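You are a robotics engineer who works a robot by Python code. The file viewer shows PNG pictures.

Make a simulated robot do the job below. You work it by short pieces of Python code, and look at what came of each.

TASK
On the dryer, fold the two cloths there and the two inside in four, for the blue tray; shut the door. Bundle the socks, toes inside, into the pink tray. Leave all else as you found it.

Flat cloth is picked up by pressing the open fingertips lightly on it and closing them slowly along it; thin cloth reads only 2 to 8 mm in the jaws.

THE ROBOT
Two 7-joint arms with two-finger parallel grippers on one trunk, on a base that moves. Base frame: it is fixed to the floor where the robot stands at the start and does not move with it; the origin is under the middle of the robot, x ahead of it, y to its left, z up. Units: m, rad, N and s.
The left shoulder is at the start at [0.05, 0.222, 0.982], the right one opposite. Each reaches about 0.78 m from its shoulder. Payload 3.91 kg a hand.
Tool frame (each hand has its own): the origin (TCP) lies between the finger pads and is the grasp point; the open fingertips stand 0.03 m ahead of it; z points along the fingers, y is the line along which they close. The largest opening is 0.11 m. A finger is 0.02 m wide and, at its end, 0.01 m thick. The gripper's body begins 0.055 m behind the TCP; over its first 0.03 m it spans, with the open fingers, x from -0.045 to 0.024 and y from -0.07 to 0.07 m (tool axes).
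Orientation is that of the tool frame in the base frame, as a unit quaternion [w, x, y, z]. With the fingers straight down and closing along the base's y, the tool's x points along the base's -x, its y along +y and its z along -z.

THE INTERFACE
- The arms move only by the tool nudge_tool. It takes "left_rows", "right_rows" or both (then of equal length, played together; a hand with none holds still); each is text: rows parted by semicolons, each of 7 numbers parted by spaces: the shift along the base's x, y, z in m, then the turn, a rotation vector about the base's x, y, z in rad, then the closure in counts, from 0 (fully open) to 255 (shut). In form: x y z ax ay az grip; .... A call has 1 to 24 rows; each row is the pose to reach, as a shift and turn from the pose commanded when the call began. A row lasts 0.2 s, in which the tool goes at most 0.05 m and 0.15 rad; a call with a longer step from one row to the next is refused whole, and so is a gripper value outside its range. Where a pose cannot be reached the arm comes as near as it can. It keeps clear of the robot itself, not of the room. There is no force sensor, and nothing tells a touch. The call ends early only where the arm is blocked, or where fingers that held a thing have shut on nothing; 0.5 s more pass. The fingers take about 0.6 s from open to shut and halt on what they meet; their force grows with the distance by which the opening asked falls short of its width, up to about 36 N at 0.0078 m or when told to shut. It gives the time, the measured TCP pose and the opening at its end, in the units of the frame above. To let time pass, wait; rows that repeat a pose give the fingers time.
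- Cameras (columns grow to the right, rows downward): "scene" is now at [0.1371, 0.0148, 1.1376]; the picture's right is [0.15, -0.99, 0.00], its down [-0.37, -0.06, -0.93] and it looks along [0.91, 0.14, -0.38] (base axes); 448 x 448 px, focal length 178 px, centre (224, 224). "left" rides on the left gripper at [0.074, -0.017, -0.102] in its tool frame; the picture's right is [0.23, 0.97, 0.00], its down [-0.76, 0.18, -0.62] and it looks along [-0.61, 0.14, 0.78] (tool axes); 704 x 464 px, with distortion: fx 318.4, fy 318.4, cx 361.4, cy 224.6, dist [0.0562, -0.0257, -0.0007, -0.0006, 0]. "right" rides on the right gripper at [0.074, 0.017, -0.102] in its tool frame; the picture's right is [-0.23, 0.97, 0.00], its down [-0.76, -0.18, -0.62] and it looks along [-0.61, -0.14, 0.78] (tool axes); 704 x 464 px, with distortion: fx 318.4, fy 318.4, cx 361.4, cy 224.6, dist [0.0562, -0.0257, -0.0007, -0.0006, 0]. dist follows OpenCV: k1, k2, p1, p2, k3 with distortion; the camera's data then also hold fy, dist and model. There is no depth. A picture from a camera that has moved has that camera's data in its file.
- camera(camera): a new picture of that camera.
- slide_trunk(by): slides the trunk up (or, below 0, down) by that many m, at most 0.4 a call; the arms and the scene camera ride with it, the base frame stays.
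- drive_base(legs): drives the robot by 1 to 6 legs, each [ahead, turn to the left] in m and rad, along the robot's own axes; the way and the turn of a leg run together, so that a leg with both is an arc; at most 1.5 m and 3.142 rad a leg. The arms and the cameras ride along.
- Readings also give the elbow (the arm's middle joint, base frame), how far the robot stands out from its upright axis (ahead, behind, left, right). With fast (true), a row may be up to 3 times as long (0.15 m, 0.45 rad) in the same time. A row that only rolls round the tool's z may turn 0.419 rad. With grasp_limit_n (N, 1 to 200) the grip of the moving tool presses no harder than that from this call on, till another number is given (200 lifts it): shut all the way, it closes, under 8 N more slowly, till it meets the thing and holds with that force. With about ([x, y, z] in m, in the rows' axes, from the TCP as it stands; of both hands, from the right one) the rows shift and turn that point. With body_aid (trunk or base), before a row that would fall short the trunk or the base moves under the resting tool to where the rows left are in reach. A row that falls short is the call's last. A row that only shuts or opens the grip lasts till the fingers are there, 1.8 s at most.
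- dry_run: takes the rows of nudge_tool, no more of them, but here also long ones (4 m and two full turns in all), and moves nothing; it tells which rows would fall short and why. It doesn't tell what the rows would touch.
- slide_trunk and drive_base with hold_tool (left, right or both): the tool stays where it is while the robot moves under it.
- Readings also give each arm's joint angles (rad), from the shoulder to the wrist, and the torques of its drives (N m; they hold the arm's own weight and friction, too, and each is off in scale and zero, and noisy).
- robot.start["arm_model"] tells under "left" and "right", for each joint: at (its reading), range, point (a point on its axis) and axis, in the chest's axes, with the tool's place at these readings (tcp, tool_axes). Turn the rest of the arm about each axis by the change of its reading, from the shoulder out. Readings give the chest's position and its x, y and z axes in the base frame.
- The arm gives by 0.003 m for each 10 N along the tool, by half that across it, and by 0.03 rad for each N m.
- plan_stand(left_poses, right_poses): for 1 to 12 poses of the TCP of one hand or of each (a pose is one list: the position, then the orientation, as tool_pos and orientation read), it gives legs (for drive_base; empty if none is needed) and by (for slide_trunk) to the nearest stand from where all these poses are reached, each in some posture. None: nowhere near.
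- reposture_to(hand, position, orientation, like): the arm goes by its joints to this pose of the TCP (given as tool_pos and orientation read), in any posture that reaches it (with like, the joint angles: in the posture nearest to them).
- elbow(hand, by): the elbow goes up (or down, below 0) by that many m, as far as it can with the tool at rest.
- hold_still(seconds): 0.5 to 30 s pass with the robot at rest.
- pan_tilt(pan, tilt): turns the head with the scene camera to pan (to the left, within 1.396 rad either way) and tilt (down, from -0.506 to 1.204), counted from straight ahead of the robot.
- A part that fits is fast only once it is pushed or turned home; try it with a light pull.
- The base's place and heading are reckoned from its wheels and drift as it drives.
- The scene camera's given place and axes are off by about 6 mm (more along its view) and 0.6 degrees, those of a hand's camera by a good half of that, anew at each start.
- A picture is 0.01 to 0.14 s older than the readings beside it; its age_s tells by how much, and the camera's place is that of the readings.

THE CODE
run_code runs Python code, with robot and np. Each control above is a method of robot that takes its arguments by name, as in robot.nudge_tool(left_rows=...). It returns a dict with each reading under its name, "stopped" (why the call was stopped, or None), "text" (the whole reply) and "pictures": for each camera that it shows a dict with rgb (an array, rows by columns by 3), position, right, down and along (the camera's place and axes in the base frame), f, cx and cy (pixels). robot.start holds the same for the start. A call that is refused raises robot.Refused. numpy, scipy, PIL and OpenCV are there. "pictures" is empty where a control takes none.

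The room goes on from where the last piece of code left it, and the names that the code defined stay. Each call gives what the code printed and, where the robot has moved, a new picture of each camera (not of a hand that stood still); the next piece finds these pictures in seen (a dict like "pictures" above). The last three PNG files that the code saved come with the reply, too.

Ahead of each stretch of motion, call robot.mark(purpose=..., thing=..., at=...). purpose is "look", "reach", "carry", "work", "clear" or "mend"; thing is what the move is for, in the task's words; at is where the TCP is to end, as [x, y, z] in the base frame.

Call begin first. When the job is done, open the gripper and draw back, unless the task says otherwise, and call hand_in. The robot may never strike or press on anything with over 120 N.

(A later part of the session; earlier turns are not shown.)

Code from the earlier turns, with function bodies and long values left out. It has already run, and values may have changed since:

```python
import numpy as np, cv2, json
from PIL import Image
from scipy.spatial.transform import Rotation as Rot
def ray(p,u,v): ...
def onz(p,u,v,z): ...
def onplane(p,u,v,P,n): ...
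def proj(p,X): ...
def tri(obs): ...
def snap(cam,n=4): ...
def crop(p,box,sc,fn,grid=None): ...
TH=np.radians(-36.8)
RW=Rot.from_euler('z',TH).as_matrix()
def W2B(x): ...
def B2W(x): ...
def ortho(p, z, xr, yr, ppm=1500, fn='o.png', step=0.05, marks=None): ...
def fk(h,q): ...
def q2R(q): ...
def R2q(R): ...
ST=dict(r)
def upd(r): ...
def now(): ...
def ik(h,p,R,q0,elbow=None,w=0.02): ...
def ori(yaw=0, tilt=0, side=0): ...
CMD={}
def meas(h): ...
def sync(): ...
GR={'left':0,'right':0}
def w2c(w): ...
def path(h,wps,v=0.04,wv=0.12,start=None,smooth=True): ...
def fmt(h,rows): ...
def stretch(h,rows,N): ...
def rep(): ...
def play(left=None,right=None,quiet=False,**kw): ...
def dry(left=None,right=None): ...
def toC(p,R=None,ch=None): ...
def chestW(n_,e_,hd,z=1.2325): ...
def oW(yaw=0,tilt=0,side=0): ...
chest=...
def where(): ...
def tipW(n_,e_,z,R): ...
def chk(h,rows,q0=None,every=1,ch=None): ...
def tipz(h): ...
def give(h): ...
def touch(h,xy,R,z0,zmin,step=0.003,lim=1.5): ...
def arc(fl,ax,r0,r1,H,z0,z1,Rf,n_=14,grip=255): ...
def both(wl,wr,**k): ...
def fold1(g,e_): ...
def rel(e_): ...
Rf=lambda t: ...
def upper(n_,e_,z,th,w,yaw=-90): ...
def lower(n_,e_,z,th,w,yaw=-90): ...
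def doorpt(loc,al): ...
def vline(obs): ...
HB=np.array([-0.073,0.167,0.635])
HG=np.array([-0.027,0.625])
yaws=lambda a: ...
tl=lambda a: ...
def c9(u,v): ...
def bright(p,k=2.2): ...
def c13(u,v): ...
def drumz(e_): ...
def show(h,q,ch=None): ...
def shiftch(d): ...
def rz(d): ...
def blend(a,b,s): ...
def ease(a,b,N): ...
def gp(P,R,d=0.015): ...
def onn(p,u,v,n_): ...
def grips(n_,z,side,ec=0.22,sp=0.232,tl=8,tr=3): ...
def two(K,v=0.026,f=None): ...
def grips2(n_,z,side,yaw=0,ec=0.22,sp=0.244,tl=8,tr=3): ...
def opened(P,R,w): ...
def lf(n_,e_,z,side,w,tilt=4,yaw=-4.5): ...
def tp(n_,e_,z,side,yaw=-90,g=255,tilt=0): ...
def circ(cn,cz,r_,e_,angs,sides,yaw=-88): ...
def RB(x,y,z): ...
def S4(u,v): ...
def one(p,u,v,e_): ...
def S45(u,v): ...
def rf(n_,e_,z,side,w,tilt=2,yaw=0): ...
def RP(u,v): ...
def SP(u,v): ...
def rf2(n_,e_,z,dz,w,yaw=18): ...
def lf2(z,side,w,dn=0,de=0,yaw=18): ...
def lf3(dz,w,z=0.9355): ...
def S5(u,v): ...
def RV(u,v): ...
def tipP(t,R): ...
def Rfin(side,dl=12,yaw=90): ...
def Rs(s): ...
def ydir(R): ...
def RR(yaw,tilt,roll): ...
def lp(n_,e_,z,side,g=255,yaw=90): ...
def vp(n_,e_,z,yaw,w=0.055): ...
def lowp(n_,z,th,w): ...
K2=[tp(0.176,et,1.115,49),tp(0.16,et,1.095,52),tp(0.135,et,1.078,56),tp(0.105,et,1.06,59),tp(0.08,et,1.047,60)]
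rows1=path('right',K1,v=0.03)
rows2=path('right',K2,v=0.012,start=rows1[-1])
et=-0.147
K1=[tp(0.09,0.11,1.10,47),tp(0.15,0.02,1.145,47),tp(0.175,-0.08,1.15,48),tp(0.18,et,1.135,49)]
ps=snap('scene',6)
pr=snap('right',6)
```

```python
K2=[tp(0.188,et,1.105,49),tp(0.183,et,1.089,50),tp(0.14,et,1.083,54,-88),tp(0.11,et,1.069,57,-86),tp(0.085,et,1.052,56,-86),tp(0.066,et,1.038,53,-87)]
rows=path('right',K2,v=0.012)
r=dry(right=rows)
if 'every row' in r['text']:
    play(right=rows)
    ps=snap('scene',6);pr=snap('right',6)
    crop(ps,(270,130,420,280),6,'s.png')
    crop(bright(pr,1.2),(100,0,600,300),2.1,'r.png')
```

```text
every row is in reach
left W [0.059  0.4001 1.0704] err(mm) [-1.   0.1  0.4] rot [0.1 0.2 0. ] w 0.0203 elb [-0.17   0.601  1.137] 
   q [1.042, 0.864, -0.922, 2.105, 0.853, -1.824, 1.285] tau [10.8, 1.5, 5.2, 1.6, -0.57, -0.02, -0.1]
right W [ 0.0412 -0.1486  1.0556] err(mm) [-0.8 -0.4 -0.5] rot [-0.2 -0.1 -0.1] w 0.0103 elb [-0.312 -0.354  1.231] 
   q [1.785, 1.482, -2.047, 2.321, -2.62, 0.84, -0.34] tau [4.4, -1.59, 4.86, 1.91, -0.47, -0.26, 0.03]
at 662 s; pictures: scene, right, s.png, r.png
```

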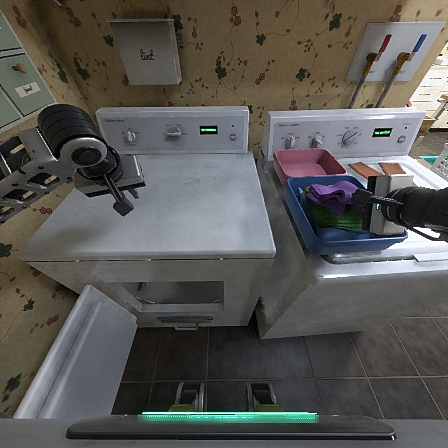

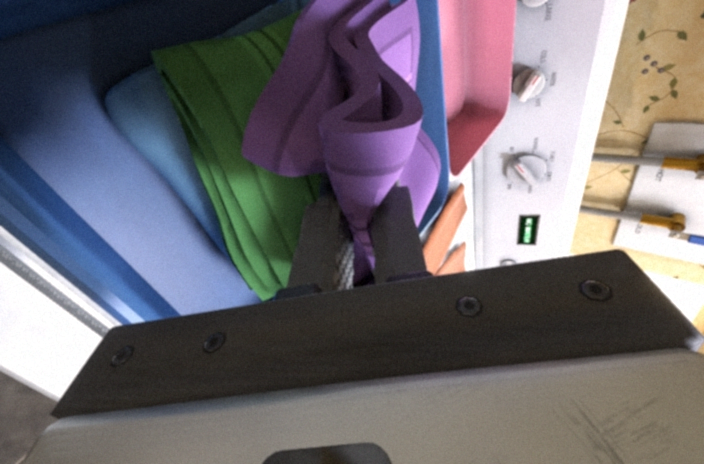

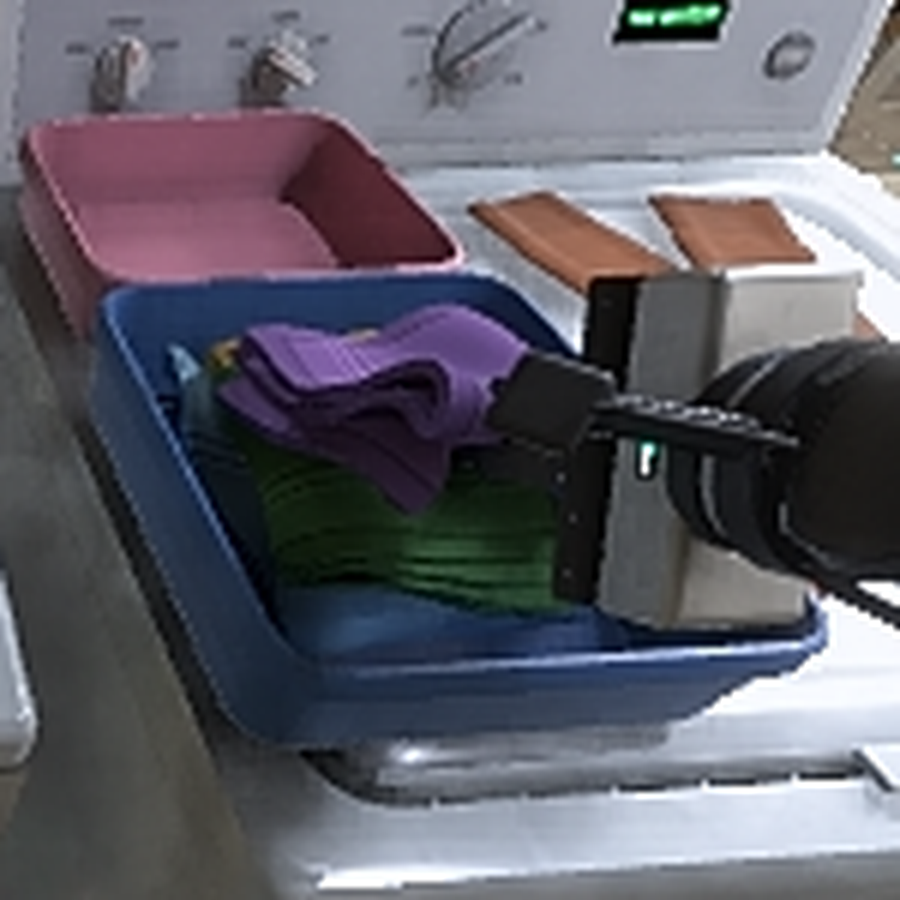

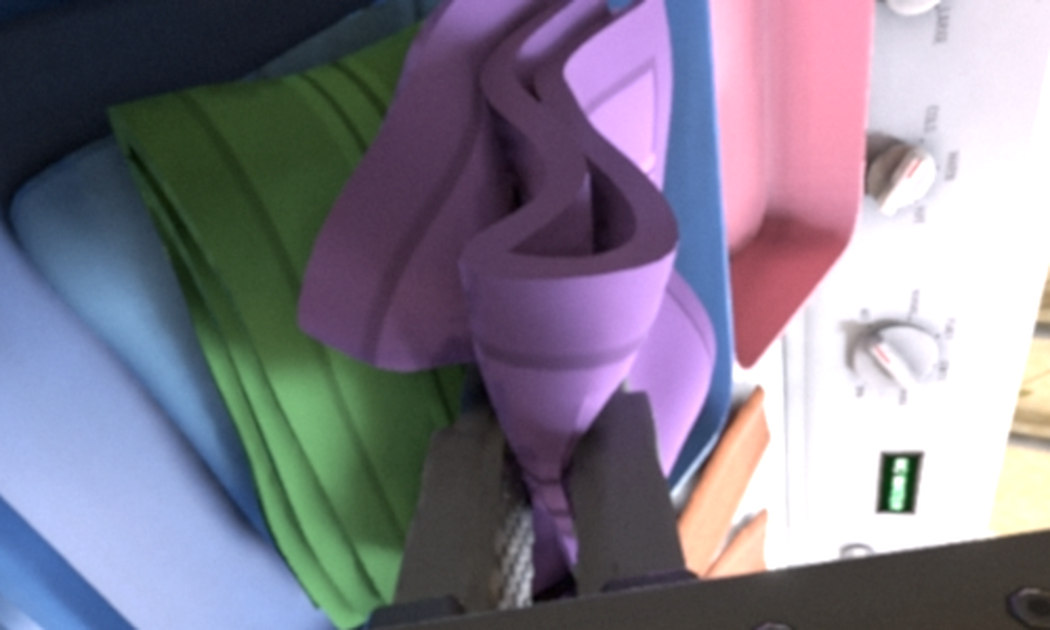

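```python
a=tp(0.064,et,1.021,52,-87)
rows=path('right',[a],v=0.007)
P,R,_=a
Po=P+R[:,1]*(0.034-0.0105)/2;g_=w2c(0.034)
o1=Po+RW@np.array([-0.03,0,0.008]);o2=Po+RW@np.array([-0.052,0,0.026]);o3=Po+RW@np.array([-0.06,-0.01,0.07])
rows2=path('right',[(Po,R,g_,0.004,3),(Po,R,g_,0.03,1),(o1,R,g_,0.008),(o2,R,g_,0.012),(o3,oW(-87,0,45),g_,0.02)],start=rows[-1])
chk('right',rows+rows2,every=3)
r=dry(right=rows+rows2)
if 'every row' in r['text']:
    play(right=rows,quiet=True)
    robot.mark(purpose='clear',thing='purple cloth',at=[float(x) for x in o3])
    play(right=rows2)
    ps=snap('scene',6);pr=snap('right',6)
    crop(ps,(270,130,420,280),6,'s.png')
    Image.fromarray(pr['rgb']).resize((1056,696)).save('r.png')
```

```text
0 [ 0.042 -0.148  1.051] [ 1.78  1.47 -2.05  2.31 -2.62  0.83 -0.34] err 0.0000 0.000 elb [-0.31 -0.35  1.23]
3 [ 0.043 -0.148  1.043] [ 1.76  1.46 -2.06  2.3  -2.63  0.83 -0.32] err 0.0000 0.000 elb [-0.31 -0.35  1.23]
6 [ 0.048 -0.148  1.049] [ 1.78  1.45 -2.05  2.29 -2.6   0.83 -0.34] err 0.0000 0.000 elb [-0.3  -0.35  1.23]
9 [ 0.025 -0.148  1.055] [ 1.79  1.53 -2.05  2.37 -2.59  0.86 -0.37] err 0.0000 0.000 elb [-0.32 -0.36  1.23]
12 [ 0.003 -0.148  1.069] [ 1.82  1.61 -2.02  2.46 -2.54  0.9  -0.44] err 0.0000 0.000 elb [-0.35 -0.36  1.22]
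15 [-0.01  -0.155  1.104] [ 1.91  1.66 -1.89  2.47 -2.2   1.04 -0.64] err 0.0000 0.000 elb [-0.36 -0.36  1.22]
16 [-0.012 -0.158  1.119] [ 1.95  1.65 -1.84  2.45 -2.07  1.11 -0.71] err 0.0000 0.000 elb [-0.36 -0.36  1.22]
every row is in reach
left W [0.059  0.4002 1.0704] err(mm) [-1.   0.2  0.4] rot [0.1 0.2 0. ] w 0.0203 elb [-0.17   0.601  1.137] 
   q [1.042, 0.864, -0.922, 2.105, 0.853, -1.824, 1.285] tau [10.19, 1.82, 5.91, 1.43, -0.6, -0.04, -0.1]
right W [-0.0135 -0.1578  1.1187] err(mm) [-1.1  0.1 -0. ] rot [ 0.1 -0.2 -0.1] w 0.0343 elb [-0.362 -0.357  1.224] 
   q [1.897, 1.658, -1.782, 2.457, -2.07, 1.101, -0.707] tau [2.84, -2.7, 4.31, -0.12, -0.5, -0.53, 0.18]
at 667 s; pictures: scene, right, s.png, r.png
```

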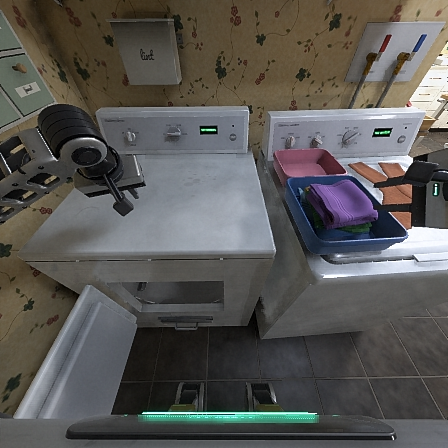

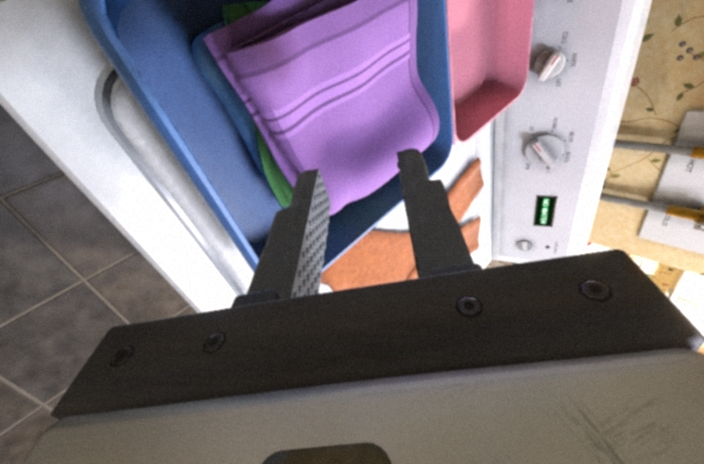

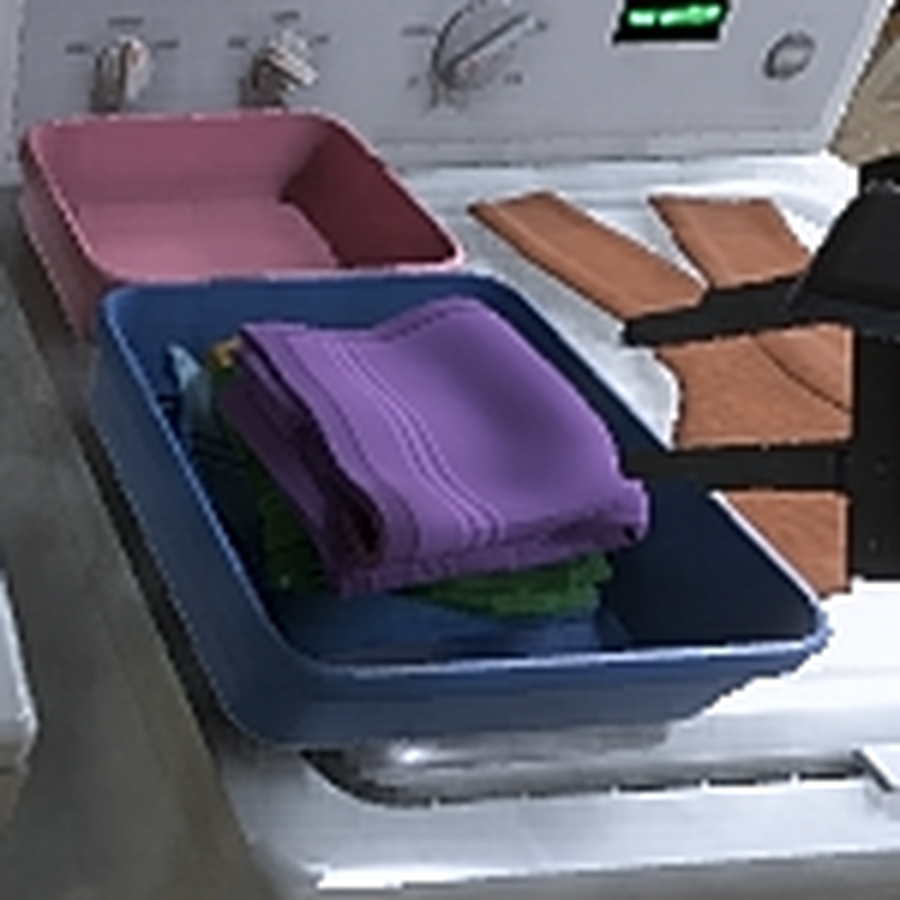

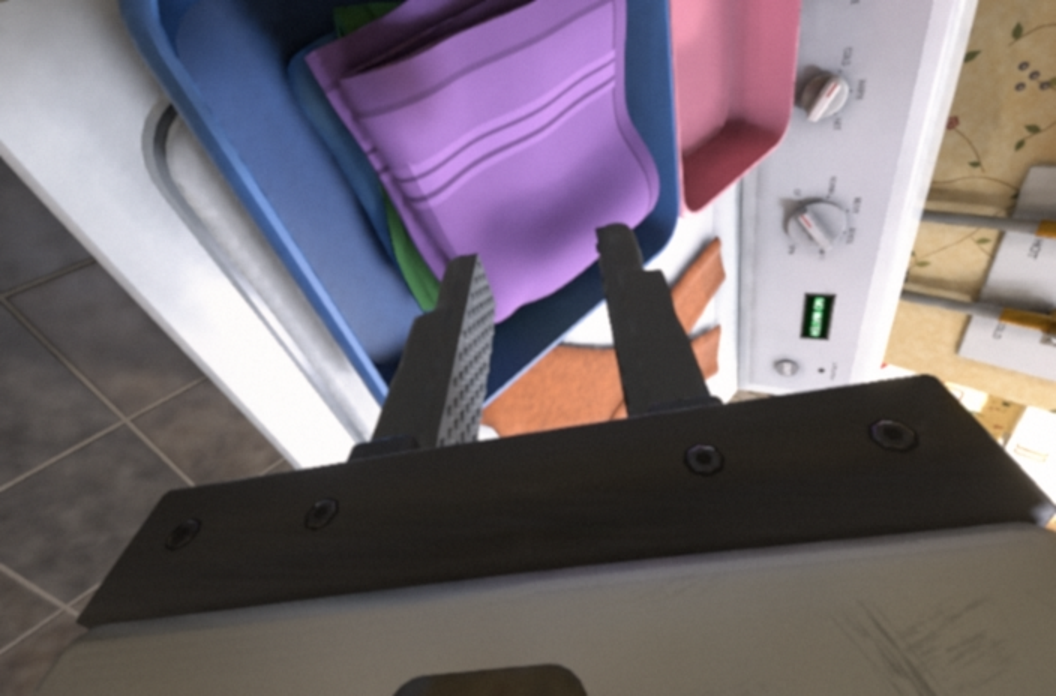

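```python
ps=snap('scene',8)
ortho(bright(ps,1.5),0.762,(-0.5,0.05),(0.4,0.9),1600,'o.png',0.05);
print({k:v for k,v in ST.items() if 'stand' in k or 'out' in k})
print(HG,HB)
```

```text
{'stands out': [0.49, 0.29, 0.51, 0.58], "left joints allow a turn about the tool's z of": [4.538, -1.92], "right joints allow a turn about the tool's z of": [3.665, -2.269], 'left hand out of reach, approached as far as the arm can': "row 1 (row 1: the arm would meet the robot's body; short by 0.009 m and 0.0 rad)"}
[-0.027  0.625] [-0.073  0.167  0.635]
at 667 s; pictures: o.png
```

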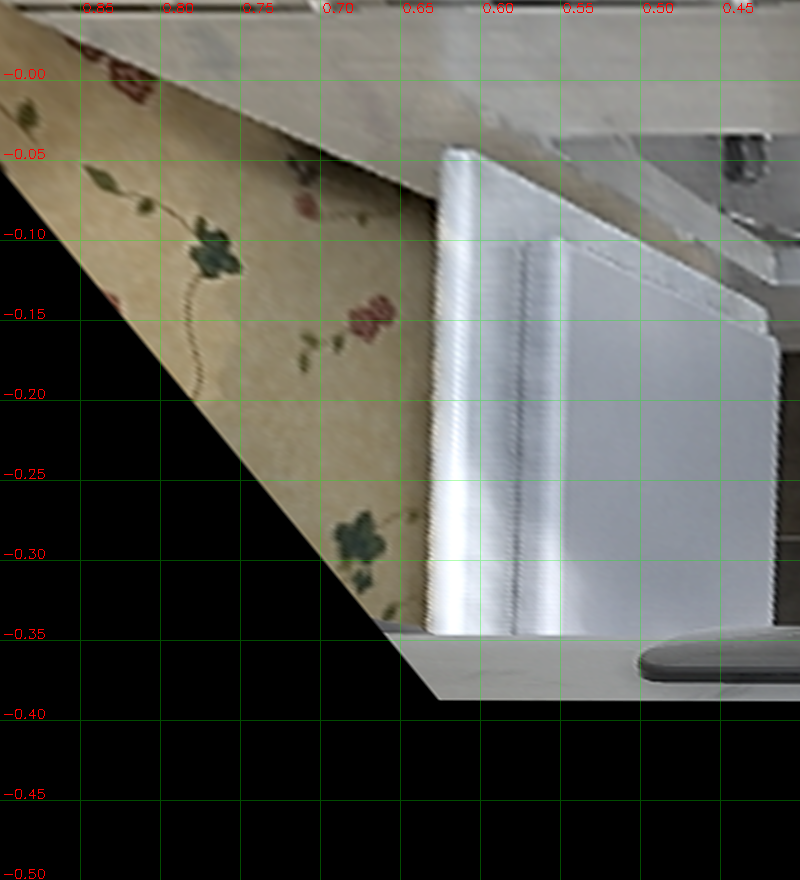

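```python
H2=np.array([-0.04,0.627])
def dpose(a,r_=0.385,off=0.012,z=0.725,g=255):
    al=np.radians(a);d=np.array([-np.sin(al),-np.cos(al)]);o=np.array([-np.cos(al),np.sin(al)])
    s=np.clip(a/92,0,1)
    R=oW(-10*(1-s),55-50*s**0.9,8*s)
    p_=H2+r_*d+off*o
    return (tipW(p_[0],p_[1],z,R),R,g)
def chest_at(n_,e_,hd,cz=None):
    c,Rc=chest();b=np.array([*ST['robot x, y, heading'][:2],0]);dh=np.radians(hd)+TH-ST['robot x, y, heading'][2]
    Rz=Rot.from_euler('z',dh).as_matrix();c2=W2B([n_,e_,0])+Rz@(c-b)
    if cz is not None: c2[2]=cz
    return c2,Rz@Rc
def ride(h,ch2):
    c,Rc=chest();P,R=CMD[h];T=ch2[1]@Rc.T;return ch2[0]+T@(P-c),T@R,GR[h]
ch2=chest_at(-0.734,0.162,-35)
st=ride('left',ch2);print(B2W(st[0]))
above=dpose(92,off=0.035,z=0.83)
rows=path('left',[(W2B([-0.35,0.45,0.98]),oW(-5,15,4),255),above,dpose(92,off=0.035)]+[dpose(a) for a in range(90,-1,-10)],v=0.035,start=st)
chk('left',rows,every=3,ch=ch2);
```

```text
[-0.2179  0.0911  1.07  ]
0 [-0.229  0.121  1.062] [ 0.99  0.96 -0.9   2.19  0.89 -1.81  1.32] err 0.0000 0.000 elb [-0.3   0.42  1.14]
3 [-0.262  0.211  1.04 ] [ 0.82  1.34 -0.84  2.42  1.02 -1.63  1.39] err 0.0000 0.000 elb [-0.34  0.51  1.18]
5 [-0.284  0.271  1.025] [ 0.89  1.65 -1.05  2.5   1.1  -1.38  1.38] err 0.0042 0.017 elb [-0.39  0.56  1.24]
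6 [-0.295  0.3    1.017] [ 1.15  1.76 -1.36  2.5   1.13 -1.32  1.29] err 0.0099 0.041 elb [-0.42  0.58  1.25]
7 [-0.306  0.33   1.01 ] [ 1.4   1.89 -1.63  2.5   1.14 -1.3   1.16] err 0.0133 0.056 elb [-0.46  0.6   1.24]
8 [-0.317  0.36   1.002] [ 1.56  2.04 -1.79  2.5   1.14 -1.3   1.02] err 0.0143 0.060 elb [-0.5   0.61  1.23]
9 [-0.328  0.39   0.995] [ 1.62  2.19 -1.86  2.5   1.13 -1.29  0.88] err 0.0128 0.054 elb [-0.55  0.61  1.22]
10 [-0.339  0.42   0.987] [ 1.61  2.33 -1.89  2.5   1.12 -1.26  0.76] err 0.0089 0.037 elb [-0.59  0.61  1.22]
11 [-0.35  0.45  0.98] [ 1.57  2.45 -1.9   2.5   1.09 -1.21  0.67] err 0.0026 0.011 elb [-0.63  0.61  1.22]
12 [-0.36   0.478  0.965] [ 1.55  2.52 -1.95  2.46  1.07 -1.15  0.59] err 0.0000 0.000 elb [-0.65  0.6   1.23]
15 [-0.388  0.561  0.92 ] [ 1.38  2.56 -2.07  2.22  1.12 -0.87  0.4 ] err 0.0000 0.000 elb [-0.65  0.6   1.27]
18 [-0.417  0.644  0.875] [ 1.41  2.53 -2.21  1.92  1.24 -0.74  0.14] err 0.0000 0.000 elb [-0.65  0.6   1.26]
21 [-0.426  0.671  0.79 ] [ 1.67  2.45 -2.48  1.62  1.19 -0.64  0.07] err 0.0000 0.000 elb [-0.63  0.61  1.19]
24 [-0.428  0.635  0.755] [ 1.85  2.55 -2.56  1.65  0.96 -0.71  0.16] err 0.0000 0.000 elb [-0.65  0.59  1.15]
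25 [-0.428  0.602  0.754] [ 1.83  2.56 -2.56  1.75  0.91 -0.73  0.23] err 0.0100 0.035 elb [-0.65  0.59  1.15]
26 [-0.427  0.568  0.754] [ 1.82  2.56 -2.56  1.84  0.88 -0.75  0.3 ] err 0.0215 0.072 elb [-0.65  0.59  1.16]
27 [-0.421  0.536  0.754] [ 1.82  2.56 -2.56  1.92  0.85 -0.77  0.36] err 0.0317 0.104 elb [-0.65  0.59  1.15]
28 [-0.414  0.504  0.754] [ 1.84  2.56 -2.56  1.99  0.83 -0.8   0.4 ] err 0.0427 0.137 elb [-0.65  0.59  1.15]
29 [-0.402  0.473  0.753] [ 1.87  2.56 -2.56  2.03  0.82 -0.83  0.42] err 0.0526 0.166 elb [-0.65  0.59  1.14]
30 [-0.39   0.443  0.753] [ 1.91  2.56 -2.56  2.08  0.81 -0.85  0.43] err 0.0636 0.196 elb [-0.65  0.59  1.13]
31 [-0.373  0.415  0.752] [ 1.97  2.56 -2.56  2.1   0.82 -0.88  0.41] err 0.0737 0.223 elb [-0.64  0.58  1.12]
32 [-0.356  0.388  0.752] [ 2.03  2.56 -2.56  2.11  0.83 -0.9   0.4 ] err 0.0850 0.252 elb [-0.64  0.58  1.11]
33 [-0.334  0.364  0.751] [ 2.1   2.56 -2.56  2.1   0.85 -0.91  0.36] err 0.0954 0.277 elb [-0.63  0.57  1.09]
34 [-0.312  0.34   0.751] [ 2.17  2.56 -2.56  2.09  0.87 -0.93  0.32] err 0.1070 0.303 elb [-0.62  0.57  1.08]
35 [-0.287  0.32   0.75 ] [ 2.25  2.56 -2.56  2.05  0.9  -0.94  0.25] err 0.1173 0.324 elb [-0.61  0.56  1.06]
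36 [-0.261  0.3    0.749] [ 2.33  2.56 -2.56  2.01  0.94 -0.95  0.19] err 0.1288 0.347 elb [-0.6   0.55  1.05]
37 [-0.232  0.286  0.748] [ 2.42  2.56 -2.56  1.95  0.97 -0.95  0.1 ] err 0.1384 0.365 elb [-0.59  0.54  1.04]
38 [-0.203  0.271  0.747] [ 2.52  2.56 -2.56  1.88  1.02 -0.96  0.01] err 0.1489 0.385 elb [-0.57  0.53  1.02]
39 [-0.172  0.262  0.746] [ 2.62  2.56 -2.56  1.77  1.07 -0.97 -0.12] err 0.1565 0.404 elb [-0.55  0.52  1.01]
40 [-0.141  0.253  0.745] [ 2.76  2.56 -2.56  1.63  1.12 -0.98 -0.27] err 0.1636 0.431 elb [-0.53  0.5   1.  ]
41 [-0.109  0.25   0.744] [ 2.96  2.56 -2.56  1.37  1.21 -1.01 -0.54] err 0.1633 0.475 elb [-0.49  0.47  0.99]
42 [-0.076  0.246  0.742] [ 2.96  2.56 -2.56  1.35  1.26 -0.94 -0.62] err 0.1721 0.447 elb [-0.49  0.47  0.99]
at 667 s; pictures: none, as the robot has not moved
```

```python
def trial(n_,e_,hd,cz,every=4):
    ch2=chest_at(n_,e_,hd,cz);st=ride('left',ch2);print('---',n_,e_,hd,cz,B2W(st[0]))
    rows=path('left',[(W2B([-0.37,0.58,0.89]),oW(0,10,6),255),dpose(92,off=0.035,z=0.80),dpose(92,off=0.035)]+[dpose(a) for a in range(90,-1,-10)],v=0.035,start=st)
    chk('left',rows,every=every,ch=ch2)
trial(-0.74,0.162,0,1.08)
trial(-0.74,0.162,-10,1.12)
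```

```text
--- -0.74 0.162 0 1.08 [-0.2765  0.3999  0.9198]
0 [-0.292  0.43   0.915] [ 1.    0.98 -0.88  2.13  0.94 -1.77  1.19] err 0.0000 0.000 elb [-0.53  0.62  1.  ]
4 [-0.354  0.55   0.895] [ 0.86  1.45 -0.83  2.1   1.31 -1.52  0.68] err 0.0000 0.000 elb [-0.64  0.68  1.06]
8 [-0.412  0.648  0.845] [ 0.74  1.74 -1.01  1.98  1.42 -1.23  0.34] err 0.0000 0.000 elb [-0.7   0.68  1.11]
12 [-0.426  0.671  0.755] [ 0.63  1.66 -1.17  1.85  1.3  -0.99  0.34] err 0.0000 0.000 elb [-0.69  0.68  1.09]
16 [-0.427  0.568  0.754] [ 0.62  1.6  -1.18  2.16  1.01 -1.03  0.75] err 0.0000 0.000 elb [-0.68  0.68  1.08]
20 [-0.39   0.443  0.753] [ 0.65  1.25 -1.18  2.28  0.66 -1.26  1.09] err 0.0000 0.000 elb [-0.62  0.66  1.  ]
24 [-0.312  0.34   0.751] [ 0.73  0.84 -1.22  2.09  0.44 -1.36  1.13] err 0.0000 0.000 elb [-0.54  0.59  0.93]
28 [-0.203  0.271  0.747] [ 0.83  0.54 -1.24  1.68  0.3  -1.15  1.07] err 0.0000 0.000 elb [-0.49  0.52  0.91]
32 [-0.076  0.246  0.742] [ 0.94  0.28 -1.23  1.05  0.2  -0.66  1.  ] err 0.0000 0.000 elb [-0.45  0.45  0.91]
--- -0.74 0.162 -10 1.12 [-0.2423  0.3159  0.9598]
0 [-0.256  0.345  0.952] [ 0.99  0.98 -0.89  2.16  0.91 -1.78  1.25] err 0.0000 0.000 elb [-0.46  0.58  1.03]
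4 [-0.313  0.463  0.921] [ 0.8   1.51 -0.86  2.25  1.19 -1.43  1.01] err 0.0000 0.000 elb [-0.57  0.66  1.11]
8 [-0.37  0.58  0.89] [ 0.74  1.9  -1.08  2.15  1.42 -1.08  0.57] err 0.0000 0.000 elb [-0.65  0.66  1.19]
12 [-0.426  0.671  0.83 ] [ 0.67  1.99 -1.36  1.97  1.46 -0.81  0.31] err 0.0000 0.000 elb [-0.66  0.66  1.2 ]
16 [-0.427  0.653  0.755] [ 0.62  1.81 -1.48  1.9   1.22 -0.68  0.53] err 0.0000 0.000 elb [-0.63  0.67  1.16]
20 [-0.421  0.536  0.754] [ 0.67  1.7  -1.53  2.21  0.71 -0.81  1.11] err 0.0000 0.000 elb [-0.61  0.67  1.14]
24 [-0.373  0.415  0.752] [ 0.71  1.34 -1.49  2.27  0.43 -1.11  1.4 ] err 0.0000 0.000 elb [-0.55  0.64  1.06]
28 [-0.287  0.32   0.75 ] [ 0.79  0.98 -1.45  2.04  0.32 -1.2   1.41] err 0.0000 0.000 elb [-0.48  0.58  0.99]
32 [-0.172  0.262  0.746] [ 0.88  0.71 -1.42  1.62  0.21 -0.98  1.35] err 0.0000 0.000 elb [-0.44  0.52  0.97]
35 [-0.076  0.246  0.742] [ 0.92  0.52 -1.4   1.16  0.08 -0.65  1.36] err 0.0000 0.000 elb [-0.42  0.46  0.96]
at 667 s; pictures: none, as the robot has not moved
```

```python
def dpose(a,r_=0.385,off=0.012,z=0.728,g=255):
    al=np.radians(a);d=np.array([-np.sin(al),-np.cos(al)]);o=np.array([-np.cos(al),np.sin(al)])
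    s=np.clip(a/92,0,1)
    R=oW(-10*(1-s),58-53*s**0.9,15*s)
    p_=H2+r_*d+(off+0.008*s)*o
    return (tipW(p_[0],p_[1],z,R),R,g)
def sim_legs(legs,start=None):
    b=B2W([*ST['robot x, y, heading'][:2],0]);x,y,h=start or (b[0],b[1],ST['robot x, y, heading'][2]-TH)
    for a,t in legs:
        for i in range(50):
            h+=t/100;x+=a/50*np.cos(h);y+=a/50*np.sin(h);h+=t/100
        print(round(x,3),round(y,3),round(np.degrees(h),1))
    return x,y,h
legs=[[-0.15,0.5],[-0.16,-0.62]]
x,y,h=sim_legs(legs);print(np.hypot(x-H2[0],y-H2[1]))
trial(x,y,np.degrees(h),1.12)
```

```text
-0.547 0.125 28.7
-0.702 0.095 -6.9
0.8488840998725017
--- -0.7018094975153829 0.09538697907708861 -6.859383988968681 1.12 [-0.2132  0.2763  0.9598]
0 [-0.229  0.307  0.953] [ 0.99  0.99 -0.89  2.16  0.91 -1.77  1.24] err 0.0000 0.000 elb [-0.44  0.53  1.03]
4 [-0.292  0.428  0.925] [ 0.81  1.56 -0.87  2.25  1.2  -1.37  0.97] err 0.0000 0.000 elb [-0.57  0.6   1.12]
8 [-0.354  0.55   0.897] [ 0.77  1.95 -1.12  2.12  1.46 -1.01  0.46] err 0.0000 0.000 elb [-0.65  0.6   1.19]
12 [-0.412  0.652  0.844] [ 0.7   2.01 -1.37  1.92  1.41 -0.81  0.24] err 0.0000 0.000 elb [-0.66  0.59  1.21]
16 [-0.426  0.676  0.757] [ 0.63  1.82 -1.54  1.74  1.22 -0.63  0.37] err 0.0000 0.000 elb [-0.62  0.61  1.16]
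20 [-0.428  0.572  0.757] [ 0.7   1.84 -1.63  2.1   0.75 -0.69  0.91] err 0.0000 0.000 elb [-0.63  0.61  1.16]
24 [-0.393  0.445  0.755] [ 0.76  1.6  -1.68  2.32  0.35 -0.95  1.36] err 0.0000 0.000 elb [-0.58  0.61  1.11]
28 [-0.316  0.34   0.753] [ 0.81  1.23 -1.61  2.23  0.22 -1.13  1.49] err 0.0000 0.000 elb [-0.51  0.57  1.04]
32 [-0.206  0.271  0.749] [ 0.88  0.94 -1.56  1.9   0.13 -1.02  1.48] err 0.0000 0.000 elb [-0.45  0.52  1.  ]
36 [-0.077  0.246  0.744] [ 0.9   0.69 -1.48  1.37 -0.08 -0.63  1.54] err 0.0000 0.000 elb [-0.42  0.46  0.97]
at 667 s; pictures: none, as the robot has not moved
```

```python
legs=[[-0.11,0.0],[-0.11,0.5],[-0.11,-0.62]]
x,y,h=sim_legs(legs);print(np.hypot(x-H2[0],y-H2[1]))
robot.mark(purpose='reach',thing='door',at=[float(v) for v in dpose(92,off=0.035)[0]])
r=upd(robot.drive_base(legs=legs));print(r['stopped']);sync();where()
r=upd(robot.slide_trunk(by=-0.11));print(r['stopped']);sync();rep();where()
ps=snap('scene',8)
ortho(bright(ps,1.5),0.762,(-0.6,0.05),(0.3,0.9),1400,'o.png',0.05);
```

```text
-0.513 0.162 0.0
-0.619 0.135 28.7
-0.725 0.114 -6.9
0.8556350832321505
None
base [-0.7269  0.1098  0.    ] -6.057243075785577 chest z 1.2302
None
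left W [-0.2439  0.3008  0.9615] err(mm) [0. 0. 0.] rot [0. 0. 0.] w 0.0203 elb [-0.451  0.523  1.027] 
   q [1.044, 0.862, -0.92, 2.105, 0.853, -1.826, 1.283] tau [10.45, 1.45, 5.2, 1.8, -0.69, 0.08, -0.11]
right W [-0.3724 -0.2464  1.0103] err(mm) [0. 0. 0.] rot [0. 0. 0.] w 0.0343 elb [-0.739 -0.41   1.114] 
   q [1.911, 1.656, -1.787, 2.456, -2.063, 1.108, -0.709] tau [2.72, -2.45, 4.23, -0.13, -0.49, -0.66, 0.18]
base [-0.7271  0.1098  0.    ] -6.057243075785577 chest z 1.1202
at 673 s; pictures: scene, right, left, o.png
```

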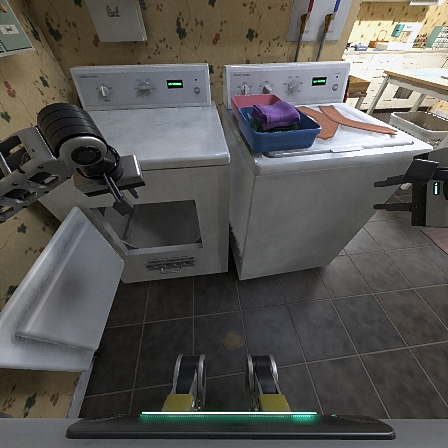

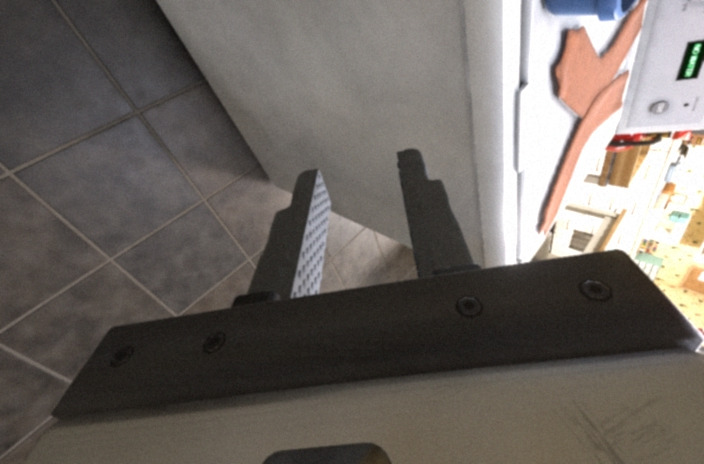

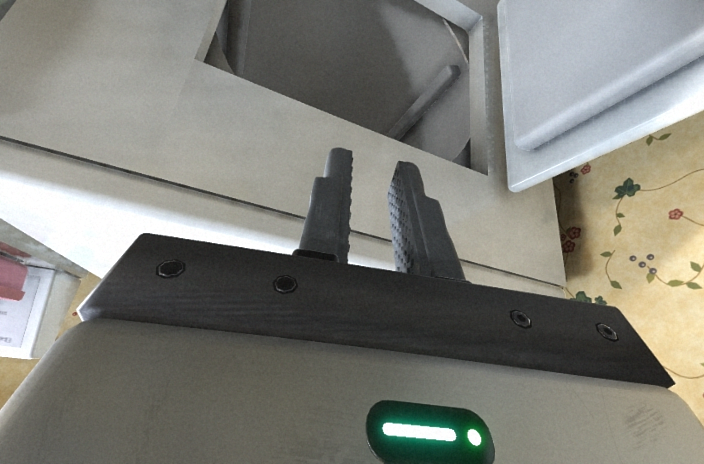

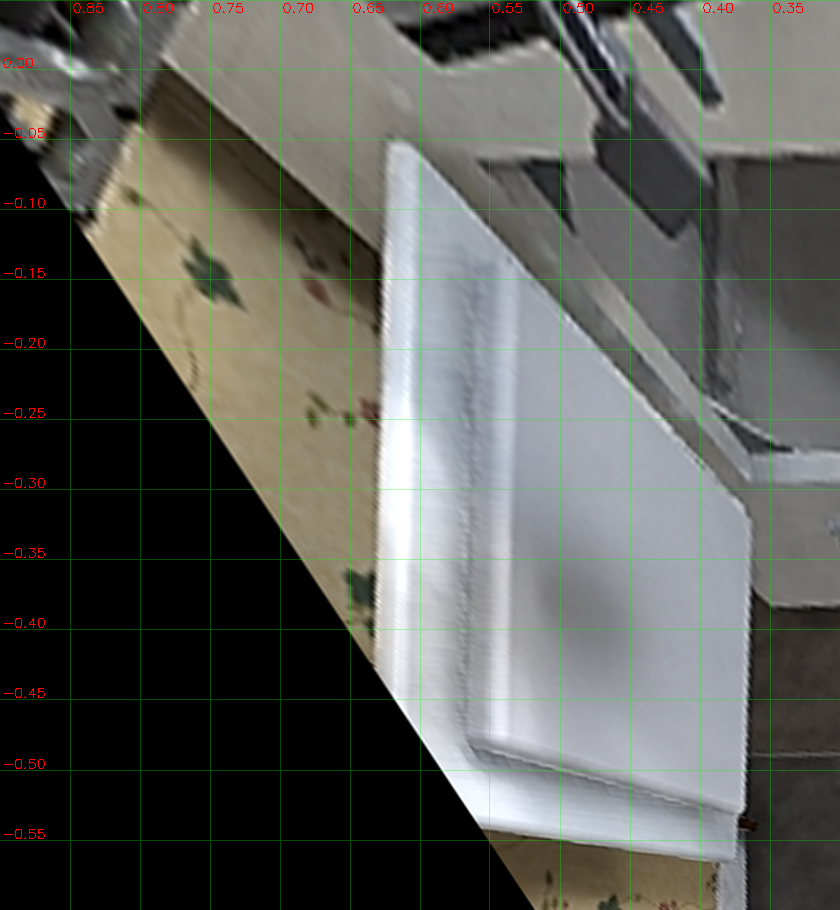

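```python
rows=path('left',[(W2B([-0.36,0.56,0.885]),oW(0,10,10),255),dpose(92,off=0.03,z=0.795),(*dpose(92,off=0.028),0.025)],v=0.04)
arc_=path('left',[dpose(a) for a in list(range(90,9,-5))+[7]],v=0.036,start=rows[-1])
print(len(rows),len(arc_))
r=dry(left=rows+arc_)
if 'every row' in r['text']:
    robot.mark(purpose='reach',thing='door',at=[float(v) for v in rows[-1][0]])
    play(left=rows,quiet=True)
    robot.mark(purpose='work',thing='door',at=[float(v) for v in dpose(0)[0]])
    play(left=arc_)
    ps=snap('scene',6);crop(ps,(40,130,260,330),4,'s.png')
```

```text
15 18
every row is in reach
left W [-0.1225  0.2499  0.7449] err(mm) [ 0.6  0.3 -1.2] rot [0.1 0.1 0.3] w 0.0 elb [-0.458  0.472  0.95 ] 
   q [0.798, 0.644, -1.286, 1.433, 0.084, -0.763, 1.255] tau [11.77, 2.04, 5.71, 3.54, -0.71, 0.19, -0.14]
right W [-0.3724 -0.2464  1.0092] err(mm) [ 0.   0.  -1.1] rot [0. 0. 0.] w 0.0343 elb [-0.739 -0.41   1.114] 
   q [1.908, 1.656, -1.791, 2.456, -2.068, 1.105, -0.707] tau [3.03, -2.04, 4.4, -0.03, -0.42, -0.56, 0.13]
at 682 s; pictures: scene, left, s.png
```

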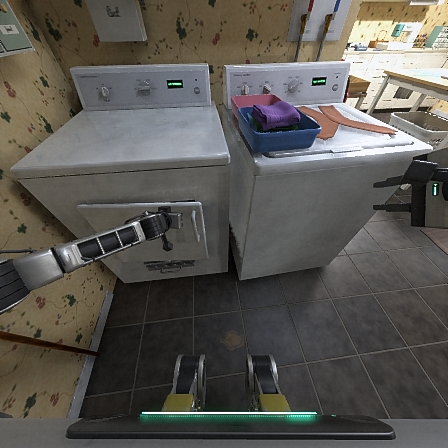

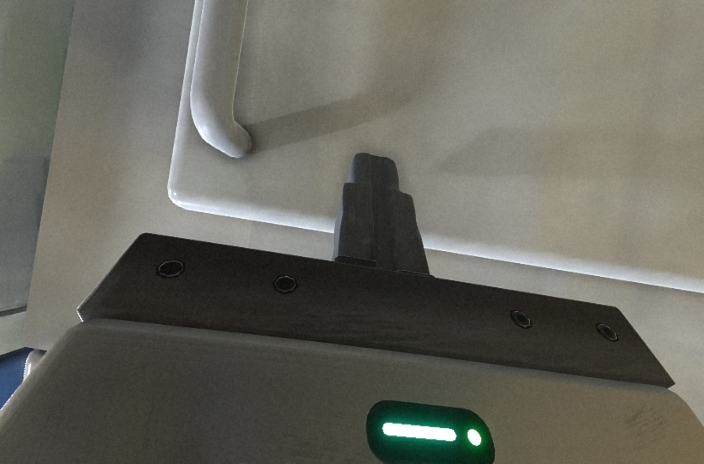

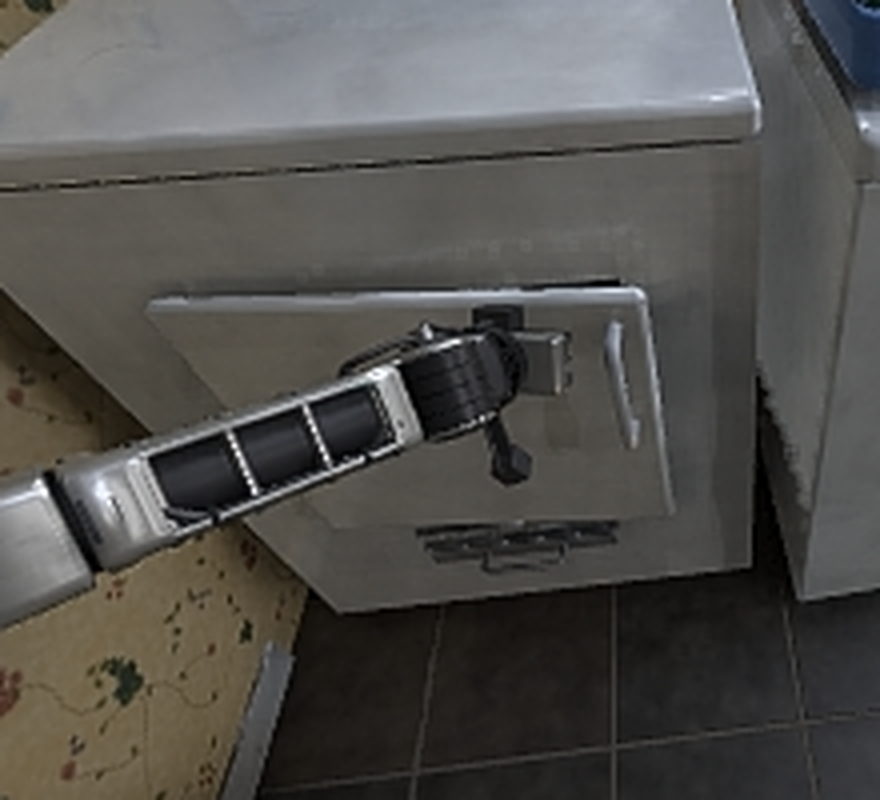

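```python
R=dpose(0)[1]
def push(n_):
    play(left=path('left',[(tipW(n_,0.243,0.728,R),R,255)],v=0.008),quiet=True)
    P,Rm=meas('left');t=B2W(P+0.03*Rm[:,2]);print('cmd %.3f tip %.4f z %.4f err %.1f'%(n_,t[0],t[2],(t[0]-n_)*1000),ST['left_joint torques']);return (t[0]-n_)*1000
for n_ in (-0.07,-0.062,-0.056,-0.051,-0.046,-0.042):
    er=push(n_)
    if er<-4.5: break
ps=snap('scene',6);crop(ps,(40,130,260,330),4,'s.png')
```

```text
cmd -0.070 tip -0.0687 z 0.7280 err 1.3 [13.17, 1.26, 4.36, 2.46, -0.58, 0.17, -0.24]
cmd -0.062 tip -0.0610 z 0.7269 err 1.0 [12.41, 1.41, 5.01, 3.26, -0.71, 0.23, -0.08]
cmd -0.056 tip -0.0554 z 0.7263 err 0.6 [13.27, 1.14, 4.14, 3.06, -0.58, 0.16, -0.19]
cmd -0.051 tip -0.0498 z 0.7274 err 1.2 [13.09, 1.4, 4.72, 2.9, -0.43, 0.06, -0.27]
cmd -0.046 tip -0.0493 z 0.7270 err -3.3 [16.26, 1.96, 5.85, 1.44, -0.89, 0.19, -0.16]
cmd -0.042 tip -0.0492 z 0.7270 err -7.2 [19.23, 0.56, 7.74, 0.88, -1.25, 0.32, -0.18]
at 687 s; pictures: scene, left, s.png
```

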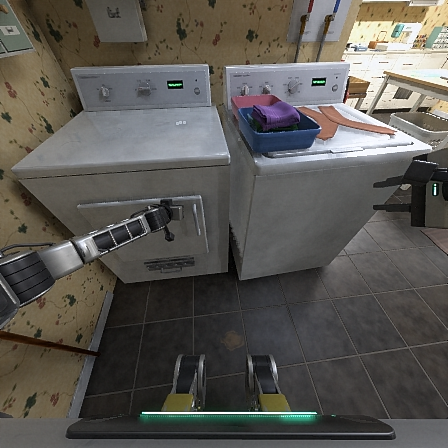

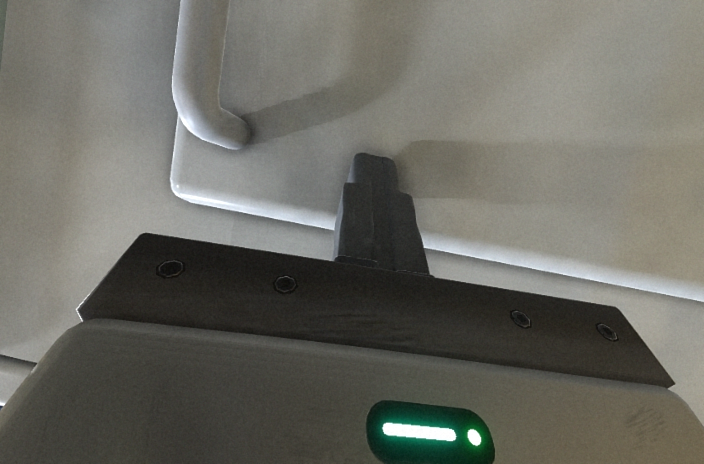

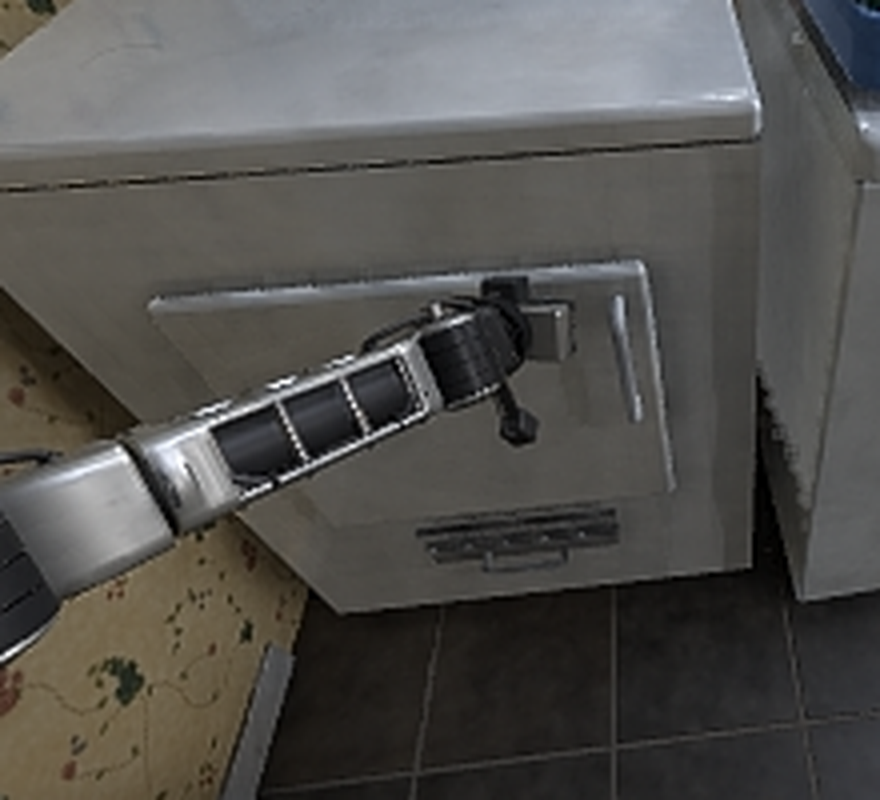

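```python
p_before=ps
rd=(W2B([-0.29,0.29,1.03]),oW(-10,30,0),w2c(0.05))
robot.mark(purpose='clear',thing='door',at=[float(v) for v in rd[0]])
rows=path('left',[(tipW(-0.08,0.245,0.735,R),R,255,0.02),(W2B([-0.20,0.27,0.83]),oW(-10,50,0),200),rd],v=0.045)
r=dry(left=rows)
if 'every row' in r['text']:
    play(left=rows)
    ps=snap('scene',8);crop(ps,(40,130,260,330),4,'s.png')
    a=crop(p_before,(170,185,220,215),16,'a.png');b=crop(ps,(170,185,220,215),16,'a.png')
    im=Image.new('RGB',(800,960));im.paste(a,(0,0));im.paste(b,(0,480));im.save('a.png')
    crop(ps,(285,90,415,160),8,'k.png')
```

```text
every row is in reach
left W [-0.2897  0.2904  1.0285] err(mm) [ 0.3  0.4 -1.5] rot [ 0.  -0.2 -0. ] w 0.05 elb [-0.473  0.562  1.092] 
   q [1.33, 1.061, -1.004, 2.272, 1.239, -1.667, 1.025] tau [9.14, -0.03, 4.68, -0.33, -0.59, 0.07, -0.2]
right W [-0.3724 -0.2465  1.0093] err(mm) [ 0.1 -0.1 -1. ] rot [0. 0. 0.] w 0.0343 elb [-0.739 -0.41   1.114] 
   q [1.909, 1.656, -1.789, 2.456, -2.065, 1.107, -0.709] tau [3.01, -2.52, 4.35, -0.02, -0.46, -0.6, 0.15]
at 690 s; pictures: scene, left, s.png, a.png, k.png
```

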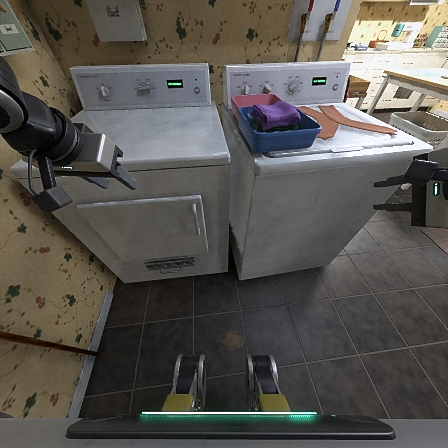

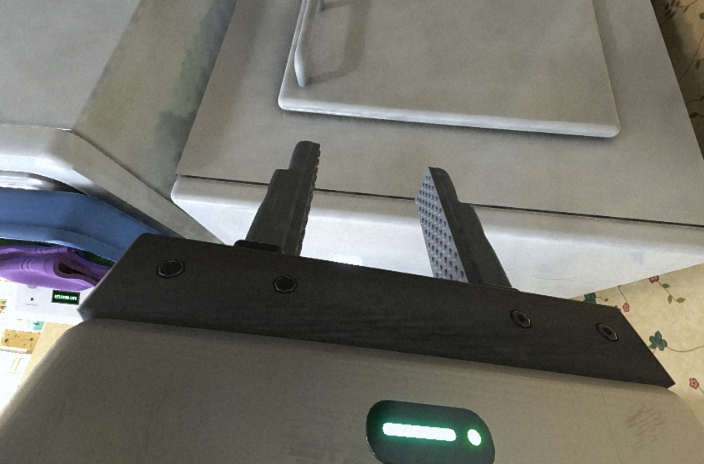

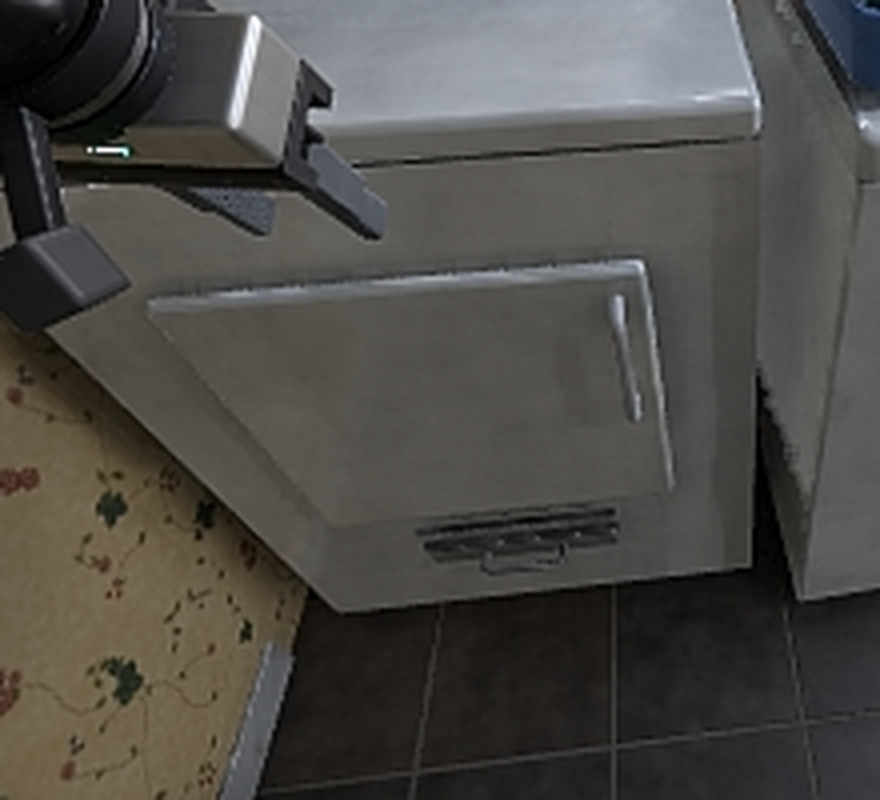

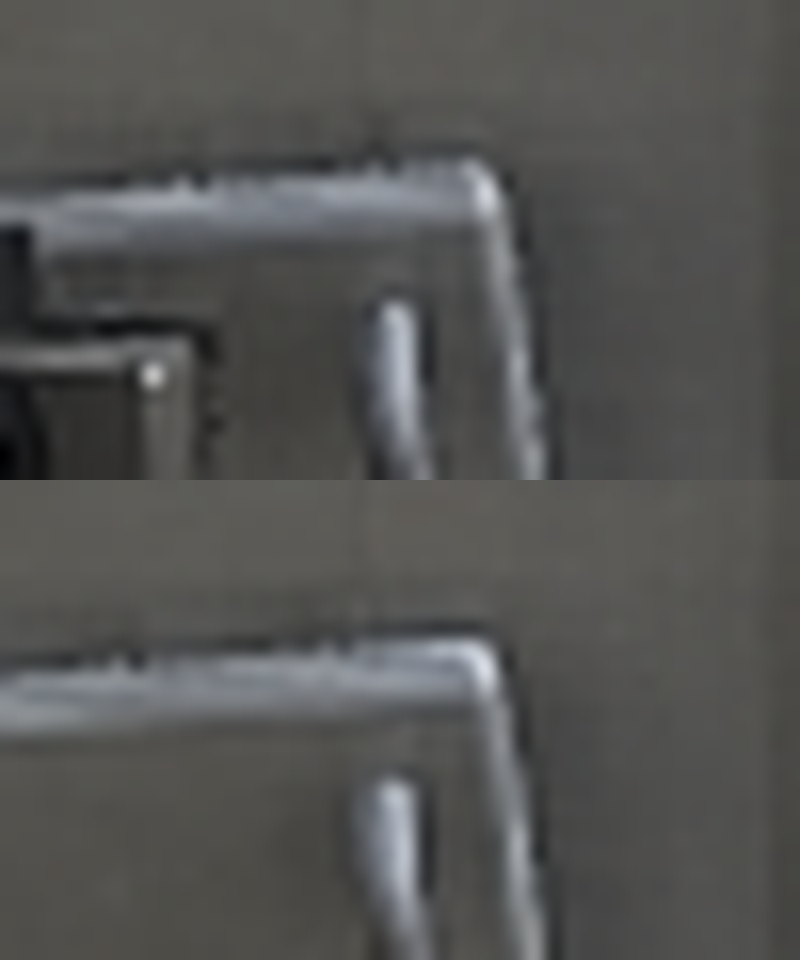

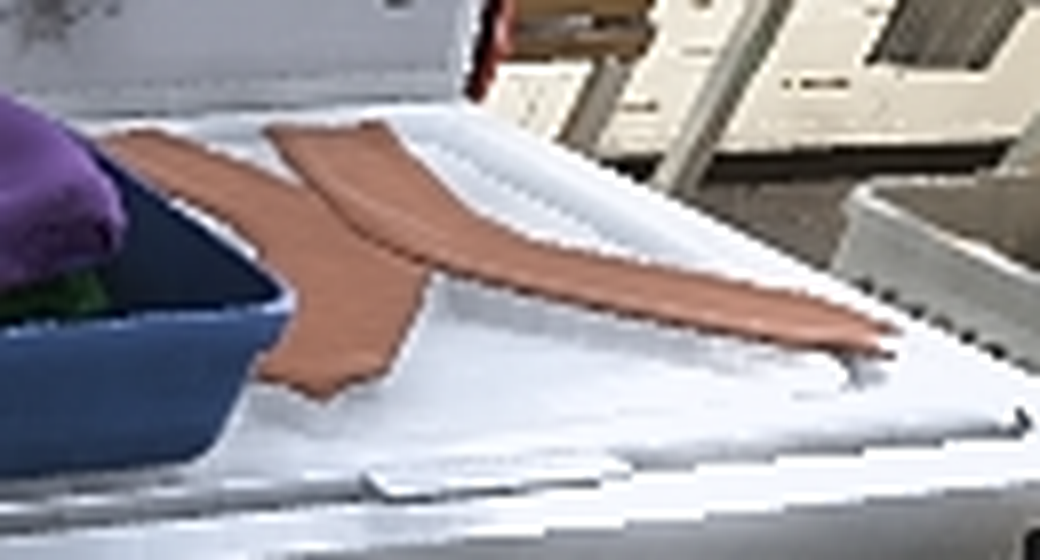

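```python
ortho(ps,0.93,(-0.2,0.6),(-0.9,0.0),1100,'o.png',0.05);
pr=snap('right',6);crop(pr,(480,0,704,260),4,'r.png')
```

```text
at 690 s; pictures: o.png, r.png
```

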